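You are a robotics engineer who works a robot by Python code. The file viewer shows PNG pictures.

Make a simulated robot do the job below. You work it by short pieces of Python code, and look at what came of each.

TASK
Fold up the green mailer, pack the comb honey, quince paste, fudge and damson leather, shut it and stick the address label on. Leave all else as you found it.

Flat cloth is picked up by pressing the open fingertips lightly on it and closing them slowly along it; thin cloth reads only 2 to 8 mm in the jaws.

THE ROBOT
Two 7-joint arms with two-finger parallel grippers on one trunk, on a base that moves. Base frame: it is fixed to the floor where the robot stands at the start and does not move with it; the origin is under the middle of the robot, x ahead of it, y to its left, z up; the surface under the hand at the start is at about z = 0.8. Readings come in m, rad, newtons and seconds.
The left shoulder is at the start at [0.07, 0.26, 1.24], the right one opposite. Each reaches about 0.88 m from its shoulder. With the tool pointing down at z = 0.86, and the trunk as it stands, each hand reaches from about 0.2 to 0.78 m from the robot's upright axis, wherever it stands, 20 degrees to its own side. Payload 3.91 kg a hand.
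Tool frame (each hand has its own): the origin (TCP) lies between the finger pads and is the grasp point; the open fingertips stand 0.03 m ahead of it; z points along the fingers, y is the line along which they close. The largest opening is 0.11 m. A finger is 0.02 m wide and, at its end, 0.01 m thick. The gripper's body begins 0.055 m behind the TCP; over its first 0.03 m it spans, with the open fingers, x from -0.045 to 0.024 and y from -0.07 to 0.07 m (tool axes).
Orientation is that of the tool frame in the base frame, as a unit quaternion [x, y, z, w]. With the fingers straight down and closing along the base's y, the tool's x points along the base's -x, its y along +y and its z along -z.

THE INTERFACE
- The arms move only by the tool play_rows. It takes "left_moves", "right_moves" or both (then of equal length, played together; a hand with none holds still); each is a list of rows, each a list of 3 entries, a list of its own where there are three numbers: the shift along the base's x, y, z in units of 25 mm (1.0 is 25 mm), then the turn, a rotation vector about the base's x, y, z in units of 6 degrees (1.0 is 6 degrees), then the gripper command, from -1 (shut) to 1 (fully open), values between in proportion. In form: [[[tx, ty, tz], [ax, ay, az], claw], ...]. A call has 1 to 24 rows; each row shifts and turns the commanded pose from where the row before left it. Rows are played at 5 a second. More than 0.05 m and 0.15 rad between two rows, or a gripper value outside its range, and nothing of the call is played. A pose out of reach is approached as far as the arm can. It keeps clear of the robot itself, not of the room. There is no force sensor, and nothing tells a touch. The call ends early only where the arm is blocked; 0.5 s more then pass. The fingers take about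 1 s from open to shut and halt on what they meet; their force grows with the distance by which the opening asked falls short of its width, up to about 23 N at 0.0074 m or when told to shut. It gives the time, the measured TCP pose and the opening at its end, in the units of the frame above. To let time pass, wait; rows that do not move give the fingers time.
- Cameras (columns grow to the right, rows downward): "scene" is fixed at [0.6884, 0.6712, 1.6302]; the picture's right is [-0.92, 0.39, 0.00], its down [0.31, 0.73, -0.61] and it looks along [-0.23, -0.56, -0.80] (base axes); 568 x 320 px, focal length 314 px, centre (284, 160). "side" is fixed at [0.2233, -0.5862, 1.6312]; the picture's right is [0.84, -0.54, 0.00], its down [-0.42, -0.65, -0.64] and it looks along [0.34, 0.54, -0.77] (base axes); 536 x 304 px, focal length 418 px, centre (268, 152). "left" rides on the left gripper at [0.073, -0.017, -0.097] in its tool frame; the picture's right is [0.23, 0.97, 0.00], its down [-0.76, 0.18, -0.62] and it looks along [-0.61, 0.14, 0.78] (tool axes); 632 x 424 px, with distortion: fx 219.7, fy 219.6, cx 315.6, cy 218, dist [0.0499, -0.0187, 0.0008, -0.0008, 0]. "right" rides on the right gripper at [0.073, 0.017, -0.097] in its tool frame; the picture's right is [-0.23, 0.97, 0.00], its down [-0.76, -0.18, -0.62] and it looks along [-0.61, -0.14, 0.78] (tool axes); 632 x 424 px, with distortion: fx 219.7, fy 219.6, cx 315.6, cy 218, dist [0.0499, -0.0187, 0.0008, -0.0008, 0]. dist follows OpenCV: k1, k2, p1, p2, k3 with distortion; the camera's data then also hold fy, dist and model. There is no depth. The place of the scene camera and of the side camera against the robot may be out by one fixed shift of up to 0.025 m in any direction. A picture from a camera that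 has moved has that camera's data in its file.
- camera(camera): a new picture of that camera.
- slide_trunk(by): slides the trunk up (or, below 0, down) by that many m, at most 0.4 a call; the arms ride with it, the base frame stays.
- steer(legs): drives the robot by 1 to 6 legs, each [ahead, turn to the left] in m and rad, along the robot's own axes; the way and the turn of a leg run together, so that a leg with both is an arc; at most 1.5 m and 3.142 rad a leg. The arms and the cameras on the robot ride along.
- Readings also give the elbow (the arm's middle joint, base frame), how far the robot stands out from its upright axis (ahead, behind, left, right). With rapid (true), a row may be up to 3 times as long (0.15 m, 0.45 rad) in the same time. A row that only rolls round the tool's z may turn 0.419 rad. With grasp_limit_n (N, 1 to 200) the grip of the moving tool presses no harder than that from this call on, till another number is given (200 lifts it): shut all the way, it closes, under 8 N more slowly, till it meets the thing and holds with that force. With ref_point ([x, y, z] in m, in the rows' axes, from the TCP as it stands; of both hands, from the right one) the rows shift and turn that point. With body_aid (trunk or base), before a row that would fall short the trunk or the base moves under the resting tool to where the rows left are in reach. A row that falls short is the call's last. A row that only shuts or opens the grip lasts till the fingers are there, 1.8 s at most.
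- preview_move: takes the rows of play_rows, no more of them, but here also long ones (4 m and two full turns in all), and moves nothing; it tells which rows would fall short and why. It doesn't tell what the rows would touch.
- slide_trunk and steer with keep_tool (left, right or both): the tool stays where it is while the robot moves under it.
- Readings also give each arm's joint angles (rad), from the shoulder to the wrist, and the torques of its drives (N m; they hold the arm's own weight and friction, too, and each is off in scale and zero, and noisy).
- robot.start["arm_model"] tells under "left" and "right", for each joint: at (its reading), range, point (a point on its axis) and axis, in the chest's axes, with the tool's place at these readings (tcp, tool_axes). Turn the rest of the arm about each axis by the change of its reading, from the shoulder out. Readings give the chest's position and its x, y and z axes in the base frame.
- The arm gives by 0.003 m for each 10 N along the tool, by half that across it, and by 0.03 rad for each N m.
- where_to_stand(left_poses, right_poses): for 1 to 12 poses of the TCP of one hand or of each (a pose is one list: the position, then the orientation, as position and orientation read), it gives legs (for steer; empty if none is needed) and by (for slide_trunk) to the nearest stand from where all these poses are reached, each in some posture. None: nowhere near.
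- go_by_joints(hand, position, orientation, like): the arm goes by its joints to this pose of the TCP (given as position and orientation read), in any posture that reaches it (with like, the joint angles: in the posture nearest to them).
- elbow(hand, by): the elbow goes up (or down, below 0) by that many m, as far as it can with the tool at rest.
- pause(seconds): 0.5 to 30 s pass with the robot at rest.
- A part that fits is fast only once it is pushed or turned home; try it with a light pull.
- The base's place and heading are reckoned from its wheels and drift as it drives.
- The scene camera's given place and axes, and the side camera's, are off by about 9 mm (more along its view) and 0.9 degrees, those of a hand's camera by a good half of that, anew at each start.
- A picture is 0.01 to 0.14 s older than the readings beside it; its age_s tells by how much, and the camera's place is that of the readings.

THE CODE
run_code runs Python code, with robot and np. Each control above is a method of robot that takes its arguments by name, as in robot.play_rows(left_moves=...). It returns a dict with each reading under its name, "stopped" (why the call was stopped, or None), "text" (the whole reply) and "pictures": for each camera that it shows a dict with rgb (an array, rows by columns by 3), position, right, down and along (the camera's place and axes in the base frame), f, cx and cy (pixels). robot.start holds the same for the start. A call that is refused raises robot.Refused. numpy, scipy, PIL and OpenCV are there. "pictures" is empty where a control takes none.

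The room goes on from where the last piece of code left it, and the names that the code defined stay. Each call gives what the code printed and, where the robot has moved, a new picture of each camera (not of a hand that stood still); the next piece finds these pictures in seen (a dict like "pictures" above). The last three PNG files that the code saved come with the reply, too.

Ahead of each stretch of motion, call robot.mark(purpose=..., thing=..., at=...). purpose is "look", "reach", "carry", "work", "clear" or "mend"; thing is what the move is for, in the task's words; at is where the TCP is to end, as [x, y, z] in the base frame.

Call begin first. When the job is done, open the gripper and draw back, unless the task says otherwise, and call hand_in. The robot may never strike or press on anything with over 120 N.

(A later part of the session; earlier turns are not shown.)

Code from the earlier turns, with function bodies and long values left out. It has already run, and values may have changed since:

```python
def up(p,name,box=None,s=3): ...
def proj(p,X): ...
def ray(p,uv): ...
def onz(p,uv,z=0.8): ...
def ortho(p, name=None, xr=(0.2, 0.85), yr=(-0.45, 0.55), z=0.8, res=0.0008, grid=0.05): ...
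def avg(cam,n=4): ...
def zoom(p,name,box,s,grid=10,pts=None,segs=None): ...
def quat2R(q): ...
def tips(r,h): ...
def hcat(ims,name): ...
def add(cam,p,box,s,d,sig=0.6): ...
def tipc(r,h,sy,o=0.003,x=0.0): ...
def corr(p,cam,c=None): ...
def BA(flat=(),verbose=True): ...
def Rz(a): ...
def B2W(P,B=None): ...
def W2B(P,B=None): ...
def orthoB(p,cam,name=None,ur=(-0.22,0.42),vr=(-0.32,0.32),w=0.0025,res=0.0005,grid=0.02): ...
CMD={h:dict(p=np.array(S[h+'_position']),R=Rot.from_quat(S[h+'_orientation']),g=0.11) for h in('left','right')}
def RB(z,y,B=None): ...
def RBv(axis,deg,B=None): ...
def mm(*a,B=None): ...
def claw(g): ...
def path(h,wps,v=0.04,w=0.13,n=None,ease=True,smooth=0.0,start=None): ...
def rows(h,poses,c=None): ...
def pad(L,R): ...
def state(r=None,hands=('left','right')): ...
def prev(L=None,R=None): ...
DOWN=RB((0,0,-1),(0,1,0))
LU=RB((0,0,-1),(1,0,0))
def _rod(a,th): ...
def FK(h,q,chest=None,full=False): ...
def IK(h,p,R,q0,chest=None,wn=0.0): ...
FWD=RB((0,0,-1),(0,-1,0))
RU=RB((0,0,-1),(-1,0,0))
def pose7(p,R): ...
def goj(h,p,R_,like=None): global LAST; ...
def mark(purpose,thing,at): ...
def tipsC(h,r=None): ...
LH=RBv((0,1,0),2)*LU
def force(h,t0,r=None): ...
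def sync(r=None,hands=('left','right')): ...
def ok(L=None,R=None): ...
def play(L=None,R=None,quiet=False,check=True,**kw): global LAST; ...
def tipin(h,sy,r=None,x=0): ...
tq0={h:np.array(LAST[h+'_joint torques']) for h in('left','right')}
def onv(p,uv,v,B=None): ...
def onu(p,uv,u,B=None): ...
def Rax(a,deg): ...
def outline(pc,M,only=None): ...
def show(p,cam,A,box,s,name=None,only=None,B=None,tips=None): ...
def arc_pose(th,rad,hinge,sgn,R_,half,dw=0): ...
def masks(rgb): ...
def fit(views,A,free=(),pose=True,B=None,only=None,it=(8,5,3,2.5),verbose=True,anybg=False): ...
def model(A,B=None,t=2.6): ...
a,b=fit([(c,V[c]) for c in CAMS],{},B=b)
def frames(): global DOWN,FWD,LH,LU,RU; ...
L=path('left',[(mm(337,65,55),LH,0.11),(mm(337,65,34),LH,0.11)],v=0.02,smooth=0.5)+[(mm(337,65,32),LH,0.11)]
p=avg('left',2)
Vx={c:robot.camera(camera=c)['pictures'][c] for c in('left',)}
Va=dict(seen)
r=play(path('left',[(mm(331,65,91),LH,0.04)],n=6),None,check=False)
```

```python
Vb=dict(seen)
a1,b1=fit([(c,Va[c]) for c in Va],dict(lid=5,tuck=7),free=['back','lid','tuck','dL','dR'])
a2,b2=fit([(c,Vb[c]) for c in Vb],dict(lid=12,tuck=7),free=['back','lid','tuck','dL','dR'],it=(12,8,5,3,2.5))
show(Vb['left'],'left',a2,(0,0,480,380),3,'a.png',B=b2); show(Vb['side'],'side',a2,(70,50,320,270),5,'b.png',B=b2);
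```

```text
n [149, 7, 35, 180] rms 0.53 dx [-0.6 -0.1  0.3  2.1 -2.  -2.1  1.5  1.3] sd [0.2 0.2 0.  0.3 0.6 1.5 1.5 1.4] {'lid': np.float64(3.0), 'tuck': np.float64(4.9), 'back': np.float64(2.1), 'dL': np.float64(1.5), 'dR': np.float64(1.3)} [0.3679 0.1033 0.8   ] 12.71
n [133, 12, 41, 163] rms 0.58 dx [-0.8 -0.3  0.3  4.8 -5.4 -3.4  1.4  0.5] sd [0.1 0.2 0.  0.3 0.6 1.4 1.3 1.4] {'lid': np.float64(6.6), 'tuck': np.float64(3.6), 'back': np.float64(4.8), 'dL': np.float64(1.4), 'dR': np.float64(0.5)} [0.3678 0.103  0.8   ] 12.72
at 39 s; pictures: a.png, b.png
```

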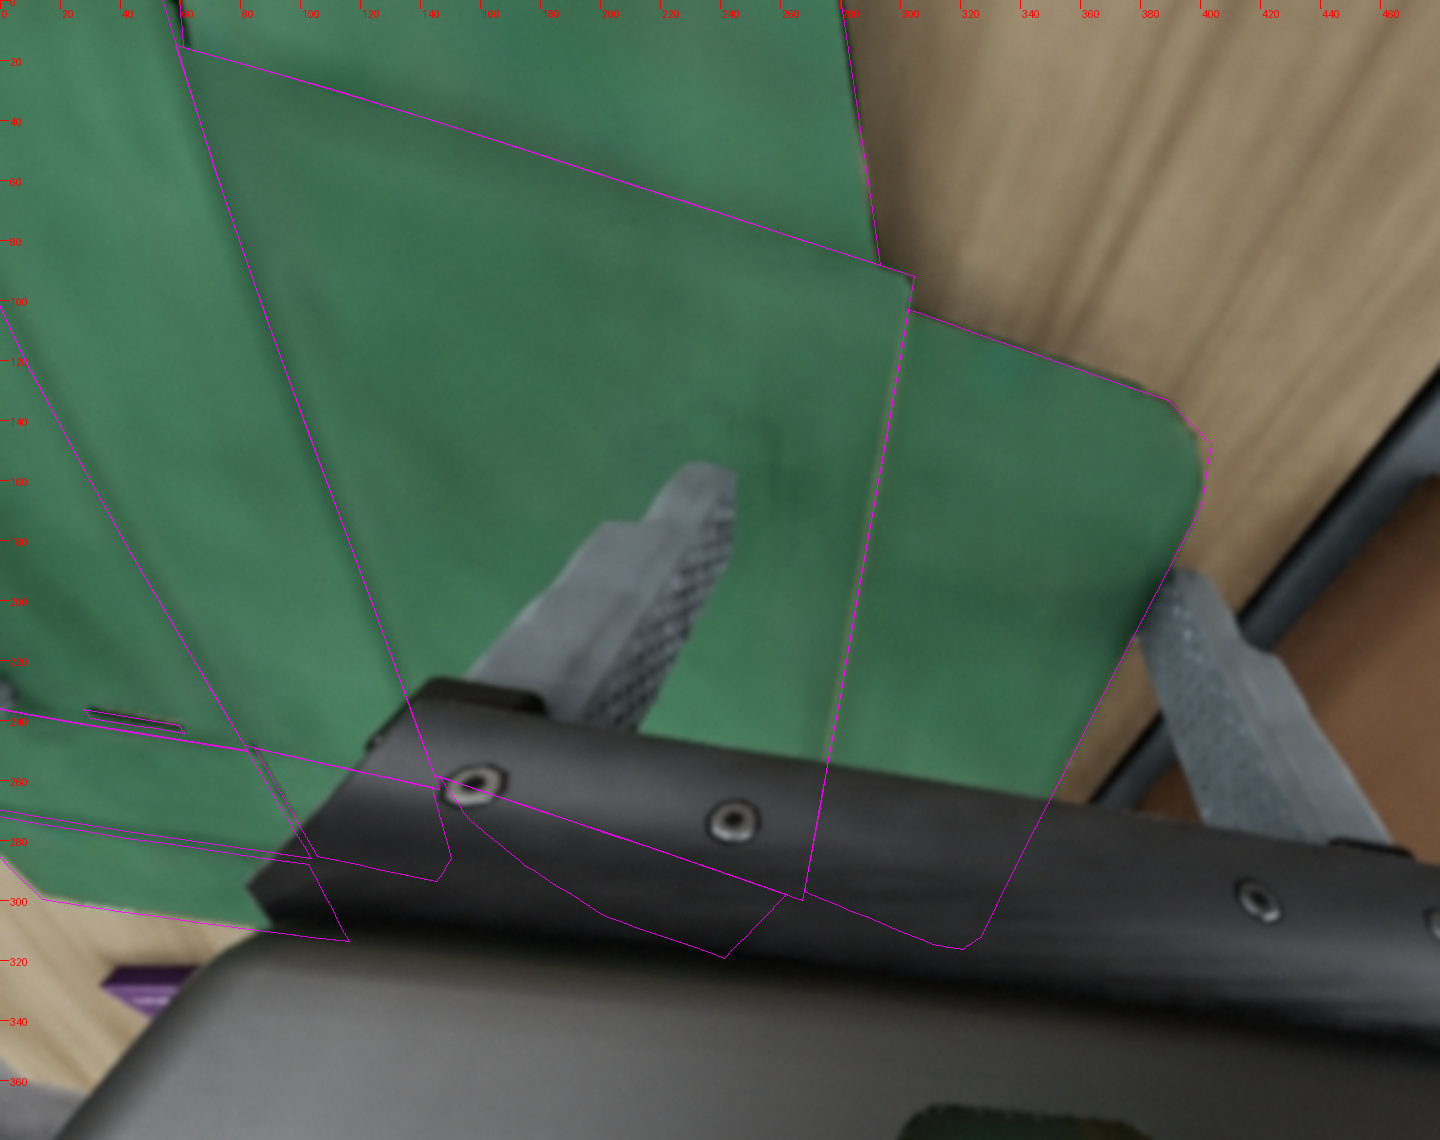

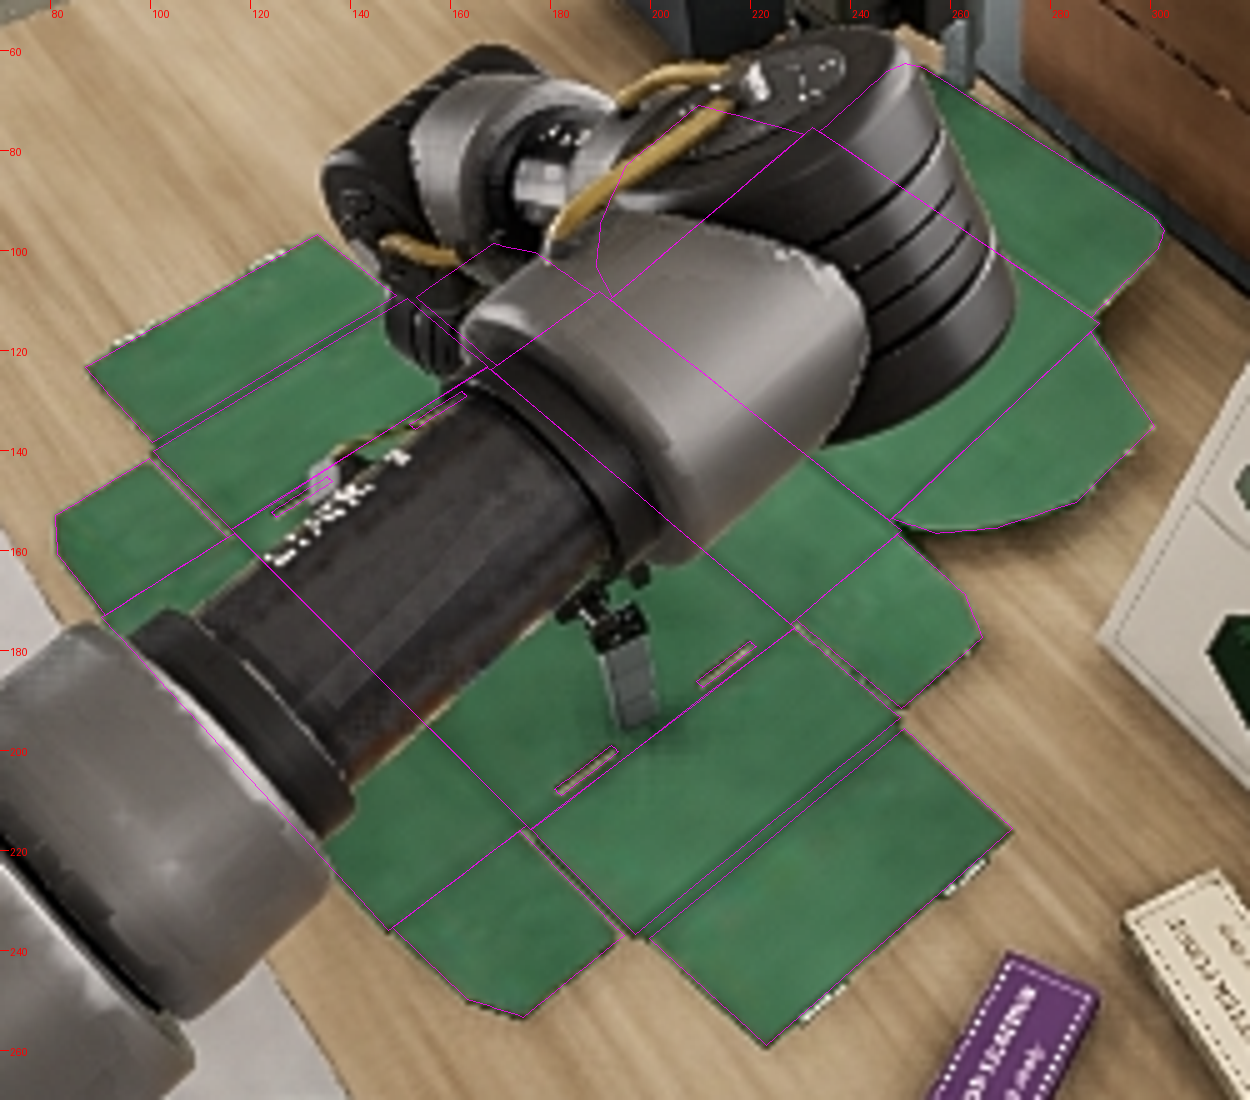

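```python
def arcL(th0,th1,n,c=(158,6),rad=229,frac=0.85,g=0.04):
    p0=W2B(CMD['left']['p'])*1000; out=[]
    for th in np.linspace(th0,th1,n+1)[1:]:
        du=rad*(np.cos(np.radians(th))-np.cos(np.radians(th0))); dw=rad*(np.sin(np.radians(th))-np.sin(np.radians(th0)))
        out.append((mm(p0[0]+frac*du,p0[1],p0[2]+dw),CMD['left']['R'],g))
    return out
r=play(arcL(12.6,38,14),None,check=False)
print(force('left',tq0['left']),tipin('left',1).round(1),r['chest position'])
```

```text
t 44.1
left B [297.2  66.4 183.2] errB [2.8 1.4 1.2] rot [-0.05 -0.28  0.3 ] w 87.9 q [ 1.89  0.25 -2.14  1.09 -1.3   0.52  1.03] elb [0.43 0.33 1.29]
right B [  5.6 -56.2  33. ] errB [0.7 0.  5.5] rot [0.02 0.11 0.11] w 110.0 q [ 1.67 -0.21 -2.01  1.77 -1.1   0.01 -2.76] elb [ 0.43 -0.15  1.21]
(array([5.9, 2.9, 4.5]), array([-4.11, -1.14,  2.2 ,  2.27, -0.51,  0.81,  0.01])) [340.2  66.6 151.9] [-0.0012, 0.0007, 1.181]
at 44 s; pictures: scene, left, side
```

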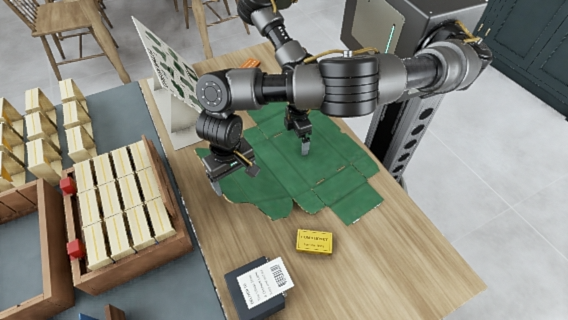

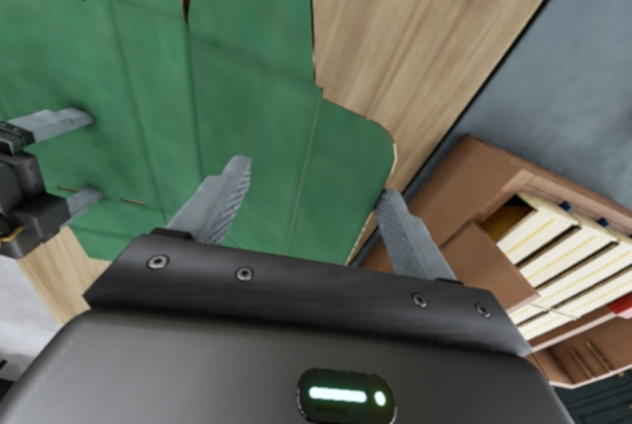

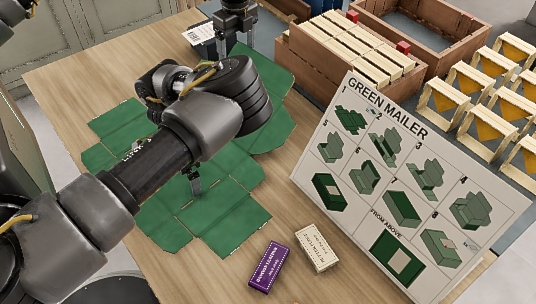

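```python
Vc=dict(seen)
a3,b3=fit([(c,Vc[c]) for c in Vc],dict(back=5,lid=31,tuck=7),free=['back','lid','tuck'],it=(12,8,5,3,2.5),B=b2)
show(Vc['left'],'left',a3,(0,0,480,300),3,'a.png',B=b3); show(Vc['side'],'side',a3,(150,30,320,200),6,'b.png',B=b3);
zoom(Vc['left'],'c.png',(330,130,450,280),7);
```

```text
n [161, 8, 41, 169] rms 0.56 dx [ 0.1 -0.1  0.   3.2 -3.4  1.6] sd [0.1 0.2 0.  0.4 0.5 0.6] {'back': np.float64(8.2), 'lid': np.float64(27.6), 'tuck': np.float64(8.6)} [0.3679 0.103  0.8   ] 12.74
at 44 s; pictures: a.png, b.png, c.png
```

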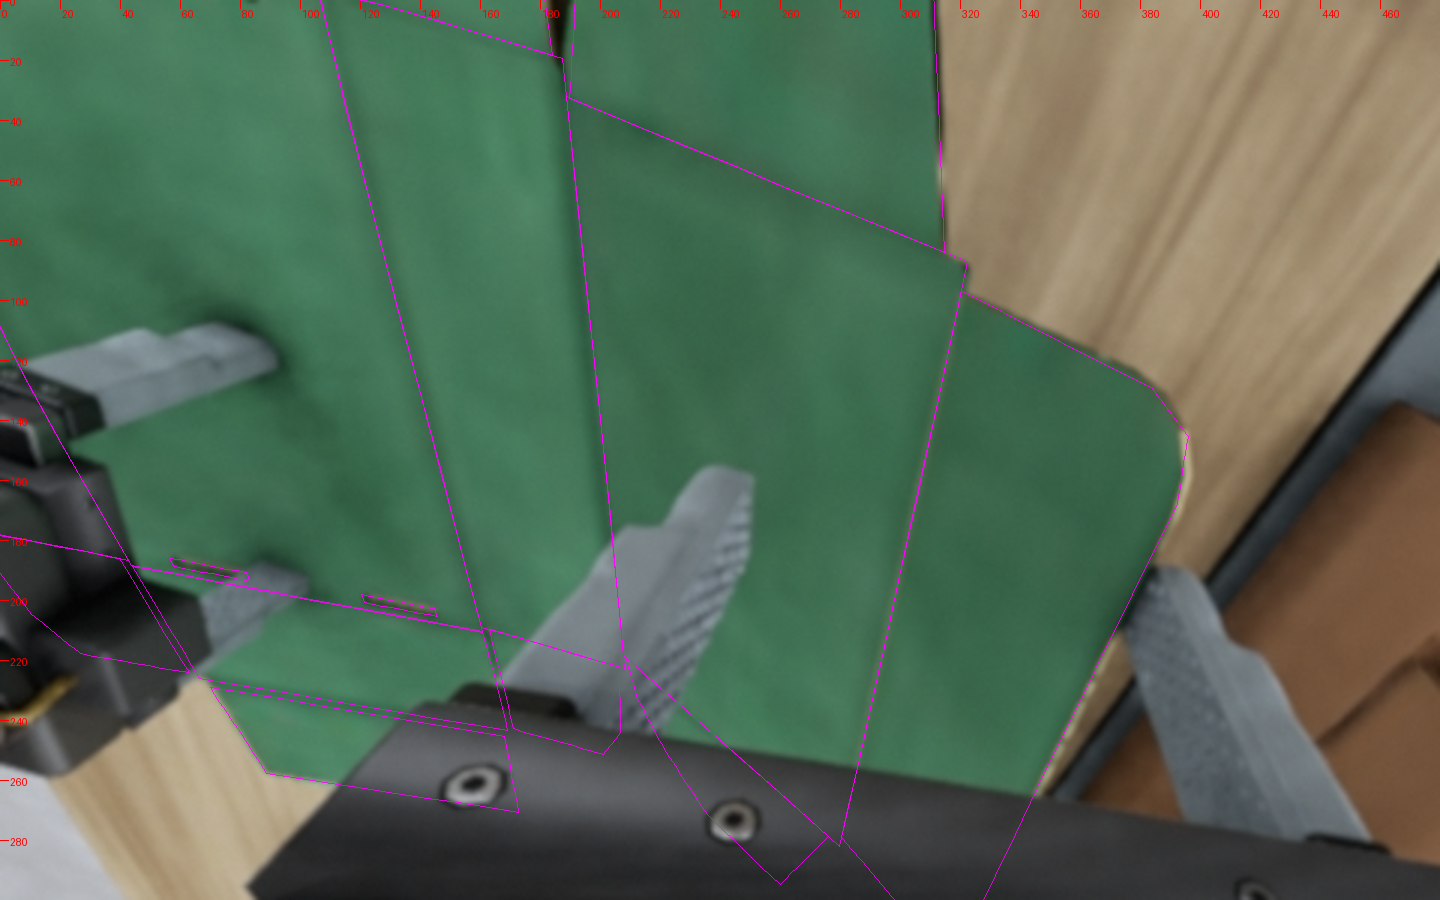

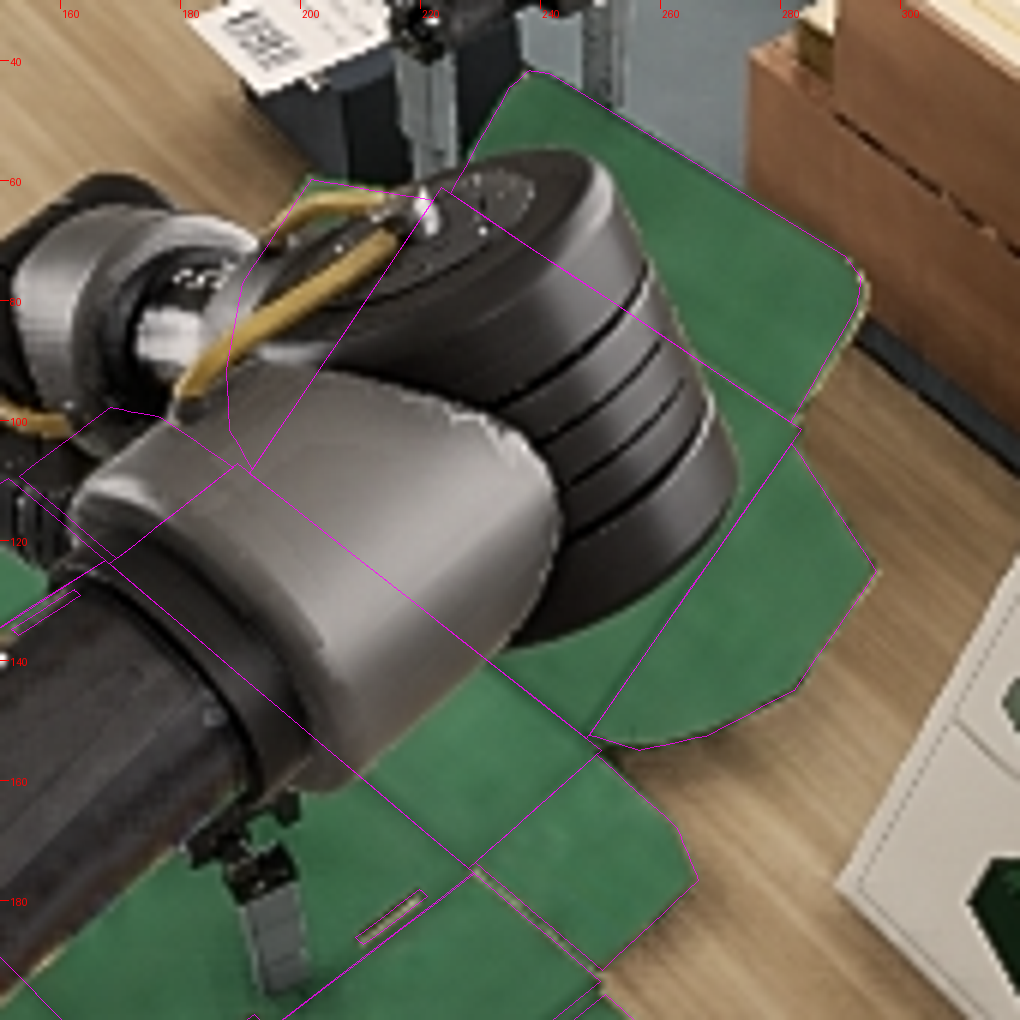

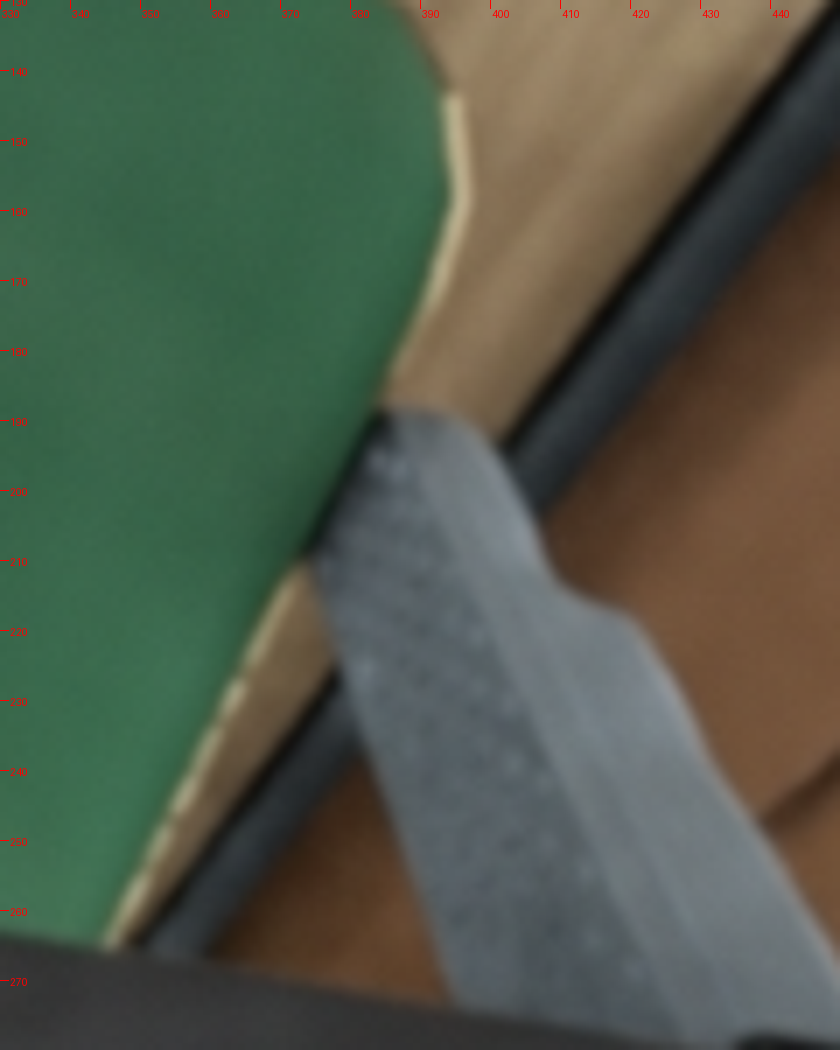

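```python
r=play(arcL(37.5,57,12,frac=0.9,g=0.02),None,check=False)
print(force('left',tq0['left']),tipin('left',1).round(1),r['chest position'])
```

```text
t 49.6
left B [244.1  65.7 235. ] errB [1.  0.7 0.3] rot [-0.2  -0.1  -0.11] w 58.8 q [ 2.07  0.33 -2.15  1.42 -1.25  0.56  1.25] elb [0.4  0.36 1.34]
right B [  5.6 -56.1  33. ] errB [0.7 0.1 5.5] rot [0.02 0.11 0.11] w 110.0 q [ 1.68 -0.21 -2.01  1.77 -1.1   0.02 -2.76] elb [ 0.43 -0.15  1.2 ]
(array([1. , 4.7, 5. ]), array([-3.42, -1.38,  2.34,  0.39, -0.32,  0.22,  0.01])) [272.5  65.5 204. ] [-0.001, -0.0007, 1.1796]
at 50 s; pictures: scene, left, side
```

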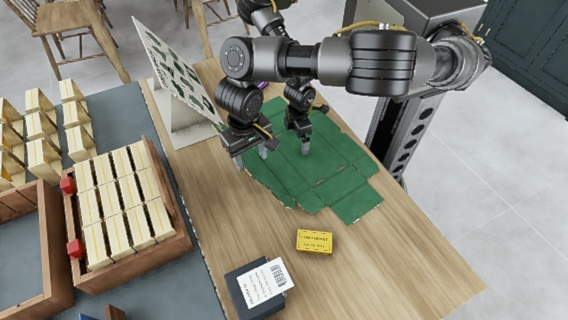

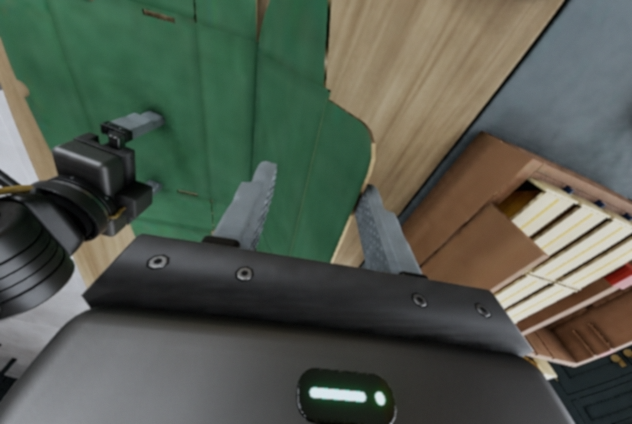

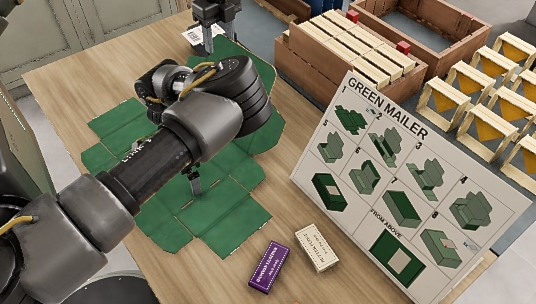

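```python
Vd=avg('left',1),avg('side',1),avg('scene',1); Vd=dict(zip(('left','side','scene'),Vd))
print(Vd['left']['position'], robot.pause.__doc__)
for l0 in(40,52):
    a4,b4=fit([(c,Vd[c]) for c in Vd],dict(back=7,lid=l0,tuck=5),free=['back','lid','tuck'],it=(12,8,5,3,2.5),B=b3)
    print((W2B(model(a4,b4)['tuck'][4])*1000).round(1))
show(Vd['left'],'left',a4,(100,0,480,300),3,'a.png',B=b4); show(Vd['side'],'side',a4,(150,10,320,200),6,'b.png',B=b4);
zoom(Vd['left'],'c.png',(300,130,420,280),7);
```

```text
[0.564  0.2897 1.1319] None
n [63, 164, 175] rms 0.65 dx [ 0.5  0.4  0.   1.9 14.1 -0.1] sd [0.2 0.2 0.  0.4 0.5 0.5] {'back': np.float64(8.9), 'lid': np.float64(54.1), 'tuck': np.float64(4.9)} [0.3683 0.1034 0.8   ] 12.74
[254.7  91.3 221.2]
n [63, 164, 174] rms 0.65 dx [ 0.5  0.4  0.   1.9  2.2 -0.1] sd [0.2 0.2 0.  0.4 0.5 0.5] {'back': np.float64(8.9), 'lid': np.float64(54.2), 'tuck': np.float64(4.9)} [0.3683 0.1034 0.8   ] 12.74
[254.7  91.3 221.2]
at 52 s; pictures: a.png, b.png, c.png
```

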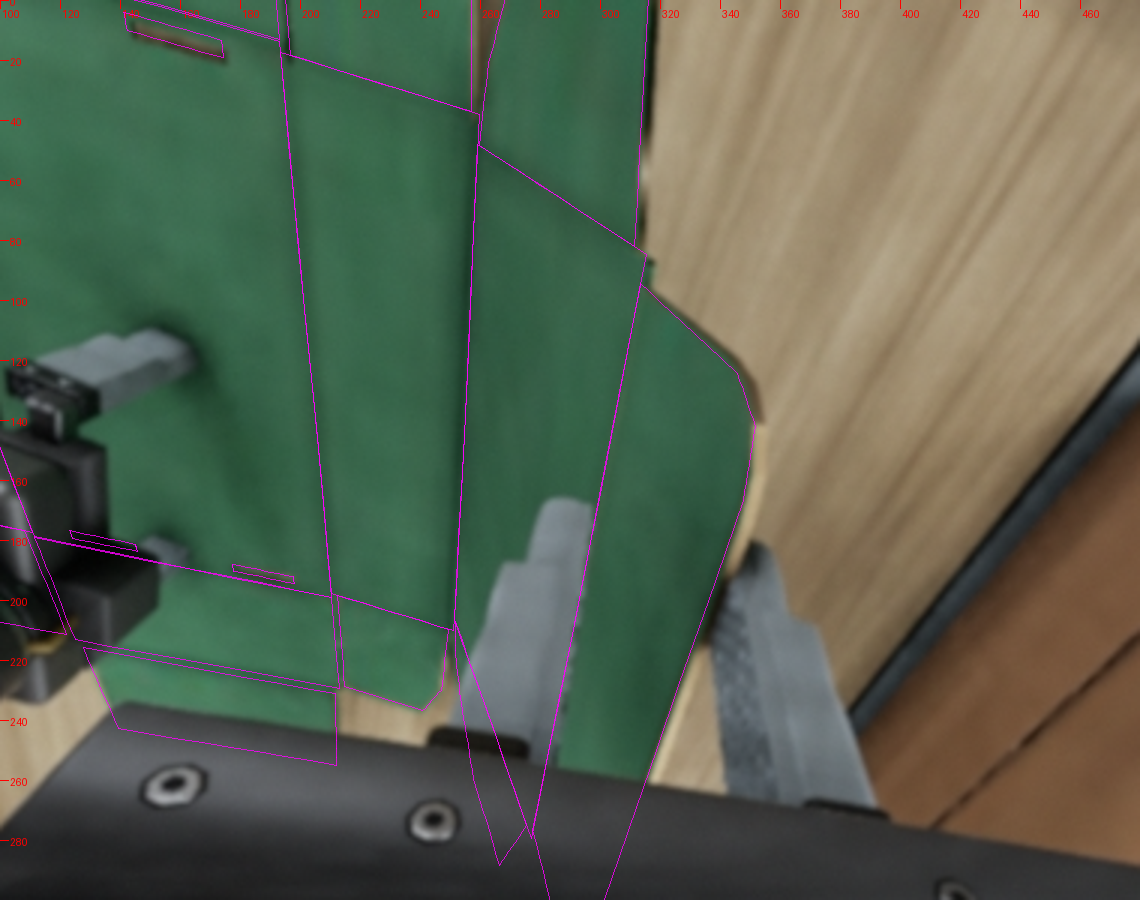

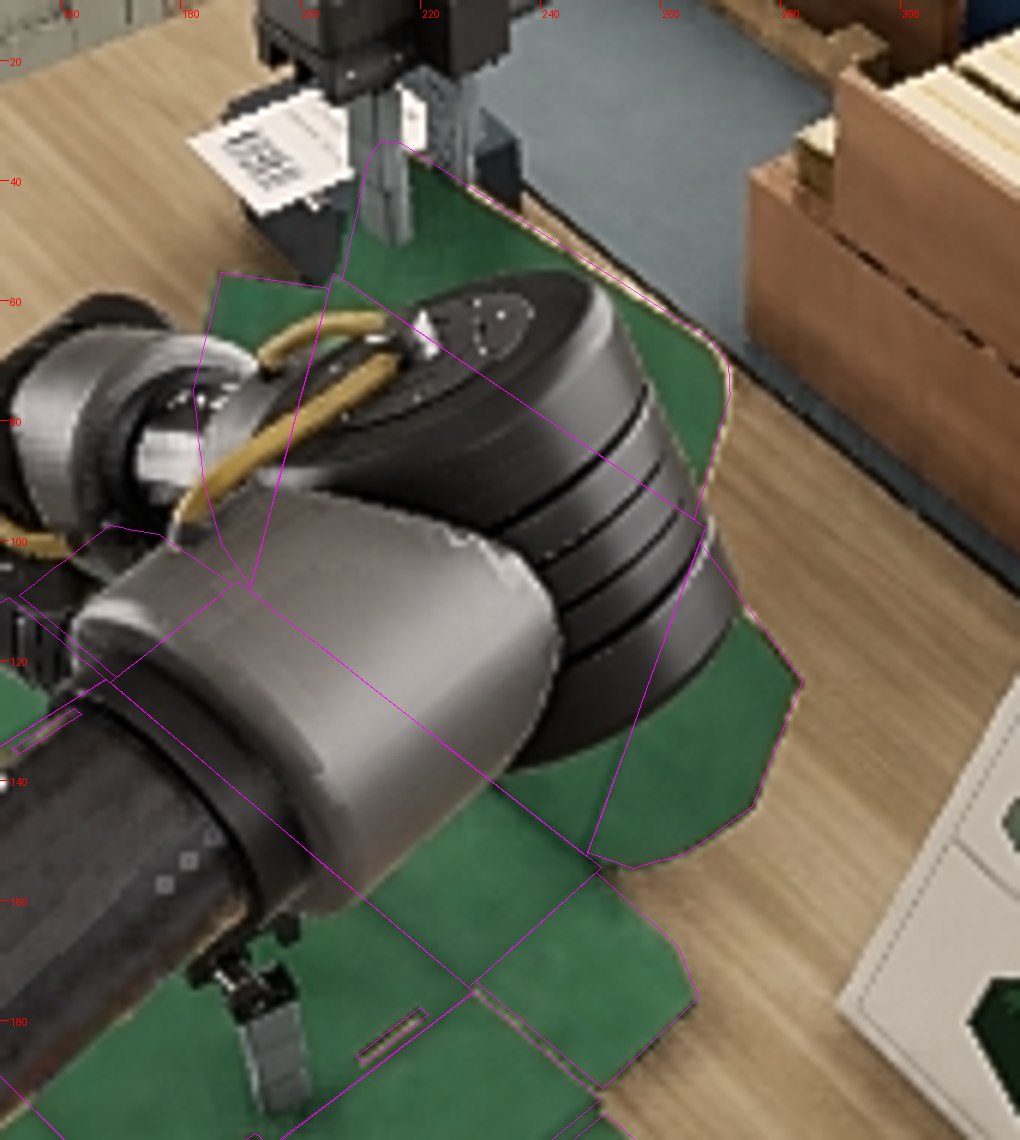

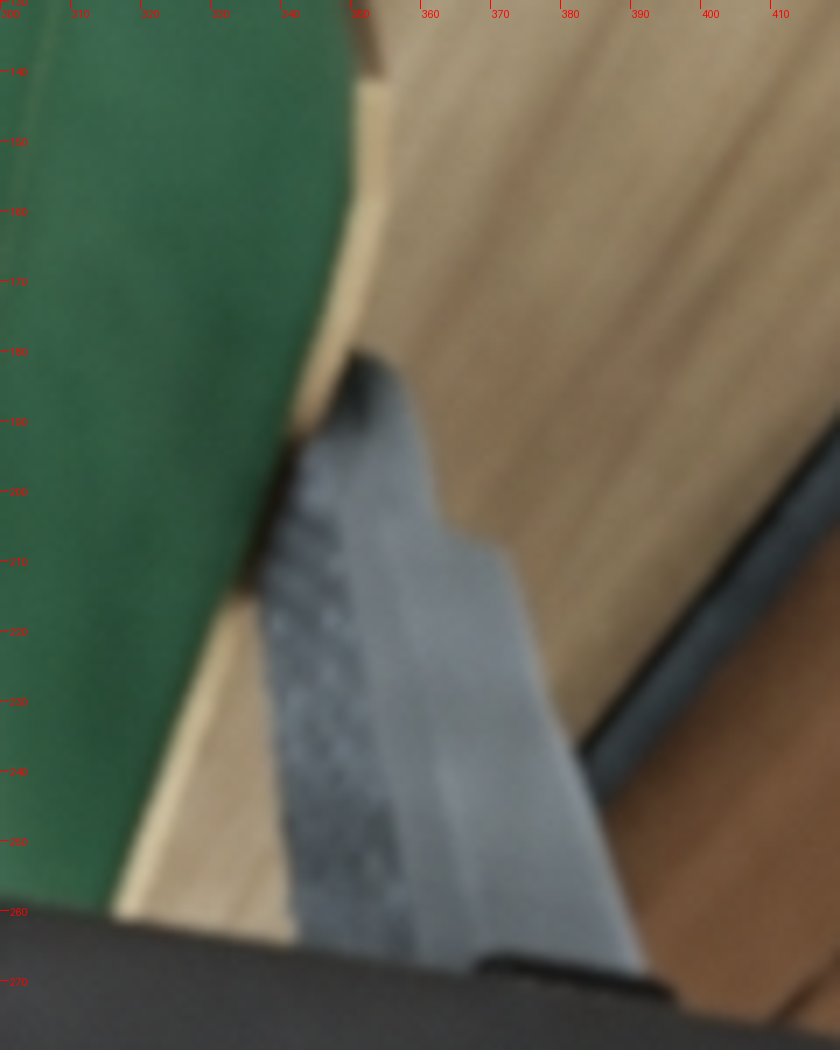

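```python
BOX=b4; frames()
mark('work','green mailer: raise the back wall by the lid',mm(89,65,304))
L=path('left',[(mm(240,64,220),LU,0.02),(mm(235,64,218),LU,0.0)],n=5,ease=False)
L+= [L[-1]]
r=play(L,None,check=False,grasp_limit_n=14)
print(force('left',tq0['left']))
V={c:avg(c,1) for c in('left','side','scene')}
a5,b5=fit([(c,V[c]) for c in V],dict(back=8,lid=53,tuck=29),free=['back','lid','tuck'],it=(8,5,3,2.5))
print((W2B(model(a5,b5)['tuck'])*1000).round(1))
show(V['left'],'left',a5,(100,0,480,300),3,'a.png',B=b5);
```

```text
t 53.8
left B [235.2  63.1 219.3] errB [ 0.2 -0.9  1.3] rot [ 0.14 -0.18 -0.08] w 7.4 q [ 2.05  0.36 -2.12  1.52 -1.23  0.46  1.33] elb [0.4  0.37 1.33]
right B [  5.6 -56.2  33. ] errB [0.8 0.1 5.5] rot [0.   0.   0.11] w 110.0 q [ 1.68 -0.21 -2.01  1.77 -1.1   0.02 -2.76] elb [ 0.43 -0.15  1.2 ]
(array([1.5, 5.5, 8. ]), array([-5.33, -0.94,  2.7 ,  1.18,  0.04,  0.08,  0.01]))
n [49, 156, 161] rms 0.53 dx [ -0.7  -0.2  -0.1  -9.4  13.8 -14.2] sd [0.2 0.2 0.  0.4 0.5 0.4] {'back': np.float64(-1.4), 'lid': np.float64(66.8), 'tuck': np.float64(14.8)} [0.3677 0.1031 0.8   ] 12.63
[[ 223.3 -108.7  145.2]
 [ 232.6 -107.7  199.4]
 [ 234.5 -102.7  210.3]
 [ 235.2  -90.7  214.2]
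 [ 235.6   89.3  214.2]
 [ 234.9  101.3  210.3]
 [ 233.1  106.3  199.4]
 [ 223.7  107.3  145.2]]
at 54 s; pictures: scene, left, side, a.png
```

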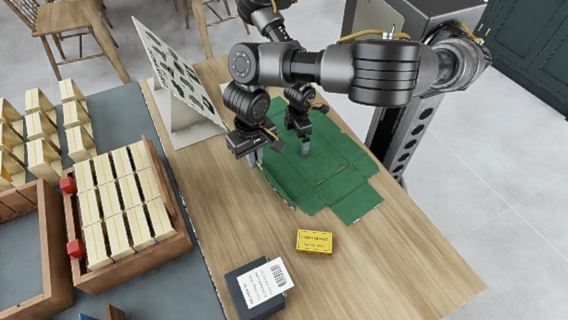

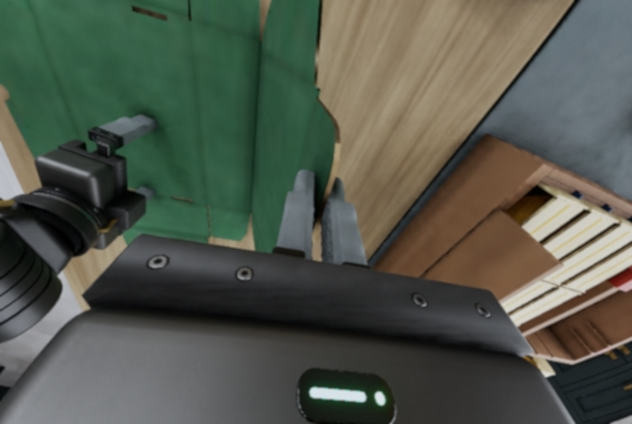

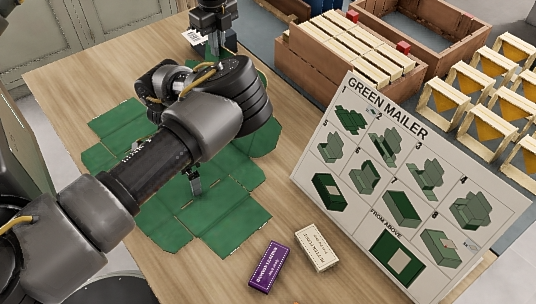

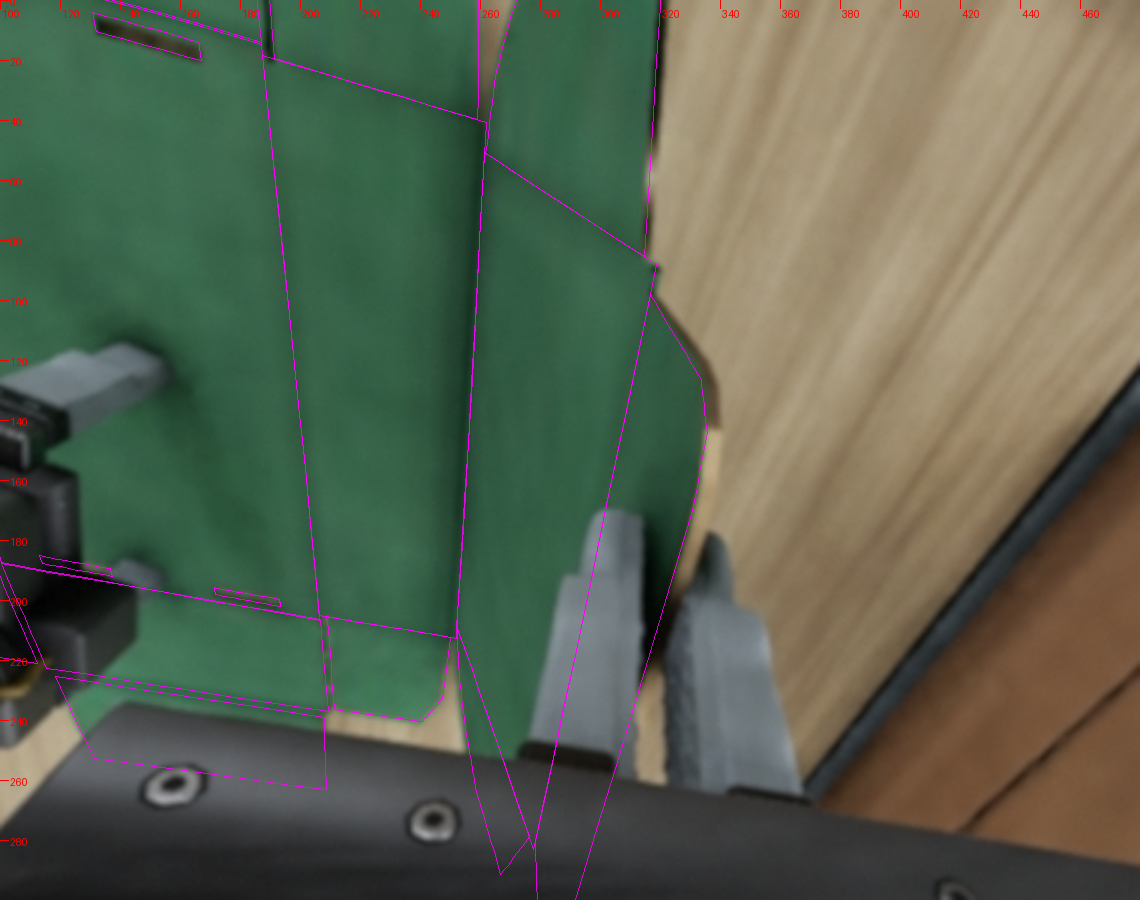

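```python
BOX=b5; frames()
L=[(mm(232,64,219),LU,0.024),(mm(229,64,218),LU,0.026),(mm(228,64,212),LU,0.026),(mm(228,64,205),LU,0.026),(mm(228,64,201),LU,0.02),(mm(229,64,201),LU,0.0),(mm(229,64,201),LU,0.0)]
r=play(L,None,check=False,grasp_limit_n=200)
print(force('left',tq0['left']))
V={c:avg(c,1) for c in('left','side','scene')}
a5,b5=fit([(c,V[c]) for c in V],dict(back=0,lid=63,tuck=26),free=['back','lid','tuck'],it=(8,5,3,2.5))
print((W2B(model(a5,b5)['tuck'])*1000).round(1)[[0,3,4,7]])
show(V['left'],'left',a5,(100,0,480,300),3,'a.png',B=b5);
```

```text
t 55.3
left B [228.2  64.1 201.5] errB [-0.8  0.1  0.5] rot [0.13 0.39 0.04] w 2.3 q [ 2.02  0.38 -2.11  1.55 -1.22  0.43  1.36] elb [0.4  0.38 1.32]
right B [  6.6 -55.9  33. ] errB [0.9 0.2 5.5] rot [0.   0.   0.11] w 110.0 q [ 1.68 -0.21 -2.01  1.77 -1.1   0.02 -2.76] elb [ 0.43 -0.16  1.2 ]
(array([0.1, 5.3, 6.1]), array([-4.02, -0.92,  2.8 ,  0.38, -0.11, -0.22, -0.01]))
n [33, 158, 191] rms 0.58 dx [ 0.4 -0.1  0.1  2.1 -0.9 -0.3] sd [0.2 0.2 0.  0.4 0.5 0.4] {'back': np.float64(2.1), 'lid': np.float64(62.1), 'tuck': np.float64(25.7)} [0.368 0.103 0.8  ] 12.73
[[ 227.5 -107.7  148.7]
 [ 227.5  -89.7  218.7]
 [ 227.2   90.3  218.7]
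 [ 227.1  108.3  148.7]]
at 55 s; pictures: scene, left, side, a.png
```

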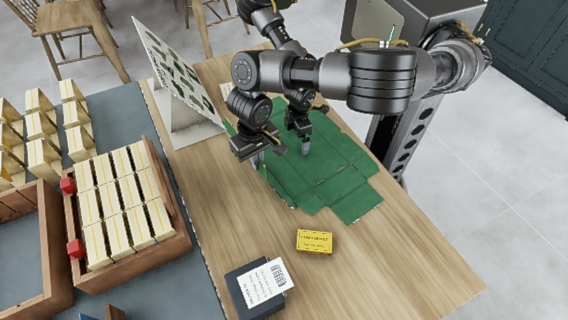

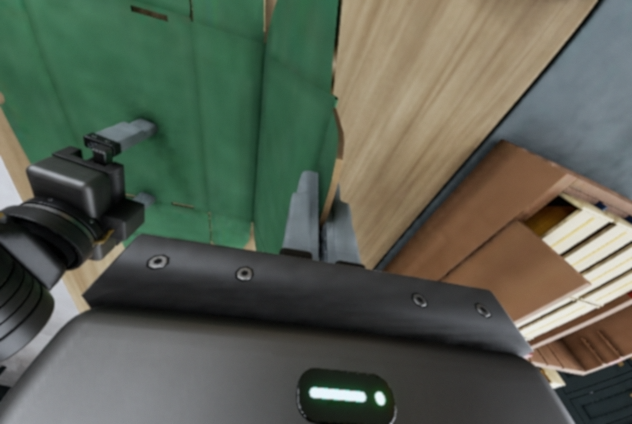

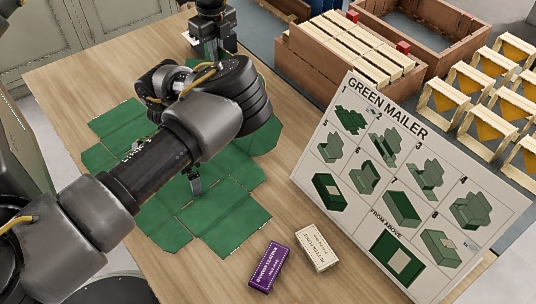

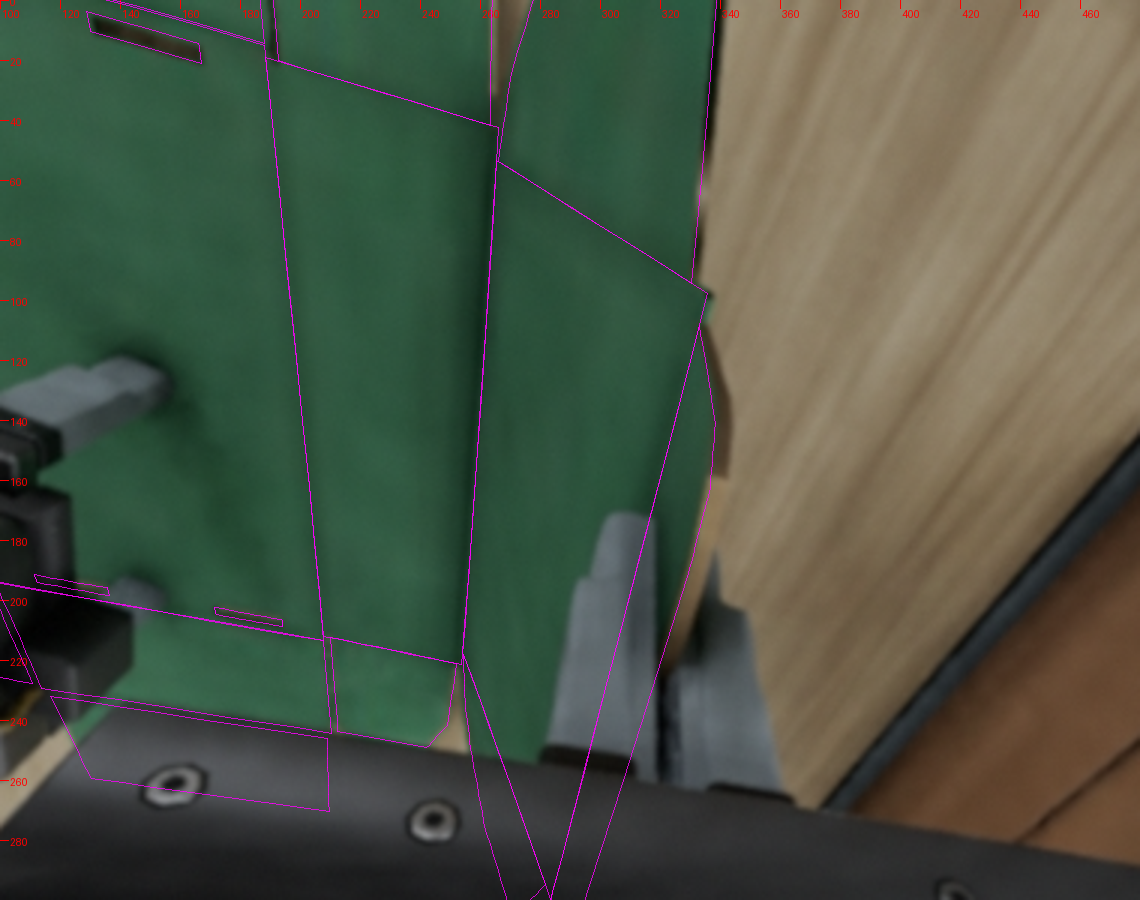

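```python
BOX=b5; frames()
mark('mend','green mailer: unfold the lid crease',mm(318,64,60))
def Tpose(c,rad,th,v=64,off=(1.5,54.5)): return (mm(c[0]+rad*np.cos(np.radians(th))+off[0],v,c[1]+rad*np.sin(np.radians(th))+off[1]),LU,0.0)
def eased(a,b,n):
    vv=np.ones(n); vv[0]=vv[-1]=0.5; return a+(b-a)*np.cumsum(vv)/vv.sum()
L=[Tpose((158,3),159,th) for th in eased(64.3,1,12)]
r=play(L,None)
print(force('left',tq0['left']))
```

```text
every row is in reach
t 58.2
left B [317.1  64.6  61.2] errB [-1.4  0.6  0.9] rot [0.02 0.16 0.02] w 2.3 q [ 1.67  0.2  -2.2   0.92 -1.12  0.44  1.01] elb [0.45 0.31 1.2 ]
right B [  6.3 -55.7  33. ] errB [1.1 0.3 5.5] rot [0.   0.   0.23] w 110.0 q [ 1.68 -0.21 -2.01  1.77 -1.1   0.02 -2.76] elb [ 0.43 -0.16  1.2 ]
(array([-1.5,  0.2,  3.3]), array([-1.71,  0.13,  0.12, -0.42, -0.22, -0.32, -0.05]))
at 58 s; pictures: scene, left, side
```

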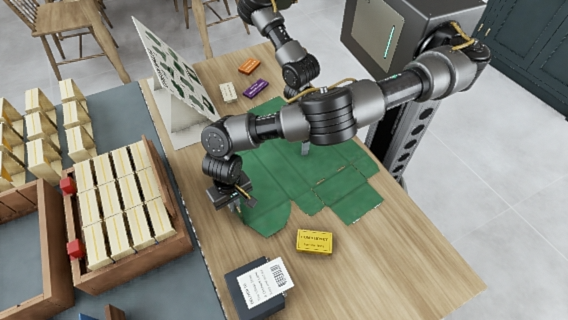

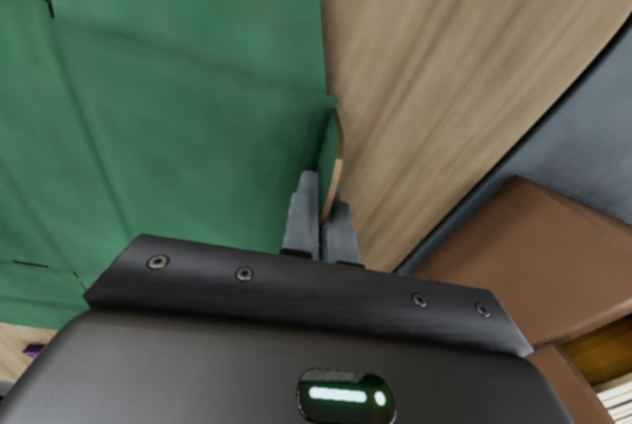

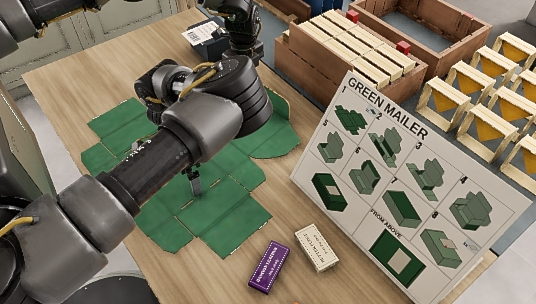

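```python
mark('work','green mailer: raise the back wall',mm(95,64,290))
ths=eased(0.7,45,12)
L=[Tpose((81,3),np.interp(th,[0,9,14,45],[236,234.7,233.7,233.5]),th,off=(1.0,54.5)) for th in ths]
r=play(L,None)
print(force('left',tq0['left']))
V={c:avg(c,1) for c in('left','side','scene')}
a6,b6=fit([(c,V[c]) for c in V],dict(back=33,lid=18,tuck=39),free=['back','lid','tuck'],it=(10,8,5,3,2.5))
print((W2B(model(a6,b6)['tuck'])*1000).round(1)[[0,3,4,7]])
show(V['left'],'left',a6,(0,0,480,300),3,'a.png',B=b6);
```

```text
every row is in reach
t 61.1
left B [245.6  63.4 218.8] errB [-1.5 -0.6 -3.8] rot [-0.02  0.57 -0.07] w 2.3 q [ 2.02  0.35 -2.09  1.44 -1.28  0.47  1.26] elb [0.41 0.37 1.33]
right B [  6.2 -54.9  33.3] errB [1.  1.  5.8] rot [ 0.06 -0.25  0.11] w 110.0 q [ 1.68 -0.21 -2.01  1.76 -1.1   0.01 -2.76] elb [ 0.43 -0.15  1.21]
(array([-3.7,  1.6, -4.2]), array([ 1.9 ,  0.77,  3.28, -1.93, -0.57, -1.04, -0.03]))
n [42, 169, 173] rms 0.62 dx [ 2.1  0.7 -0.1 -3.9  6.9 -2. ] sd [0.2 0.2 0.  0.5 0.7 0.4] {'back': np.float64(29.1), 'lid': np.float64(24.9), 'tuck': np.float64(37.0)} [0.37   0.1041 0.8   ] 12.61
[[ 243.6 -107.9  168.7]
 [ 242.5  -89.9  238.7]
 [ 242.8   90.1  238.7]
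 [ 244.1  108.1  168.7]]
at 61 s; pictures: scene, left, side, a.png
```

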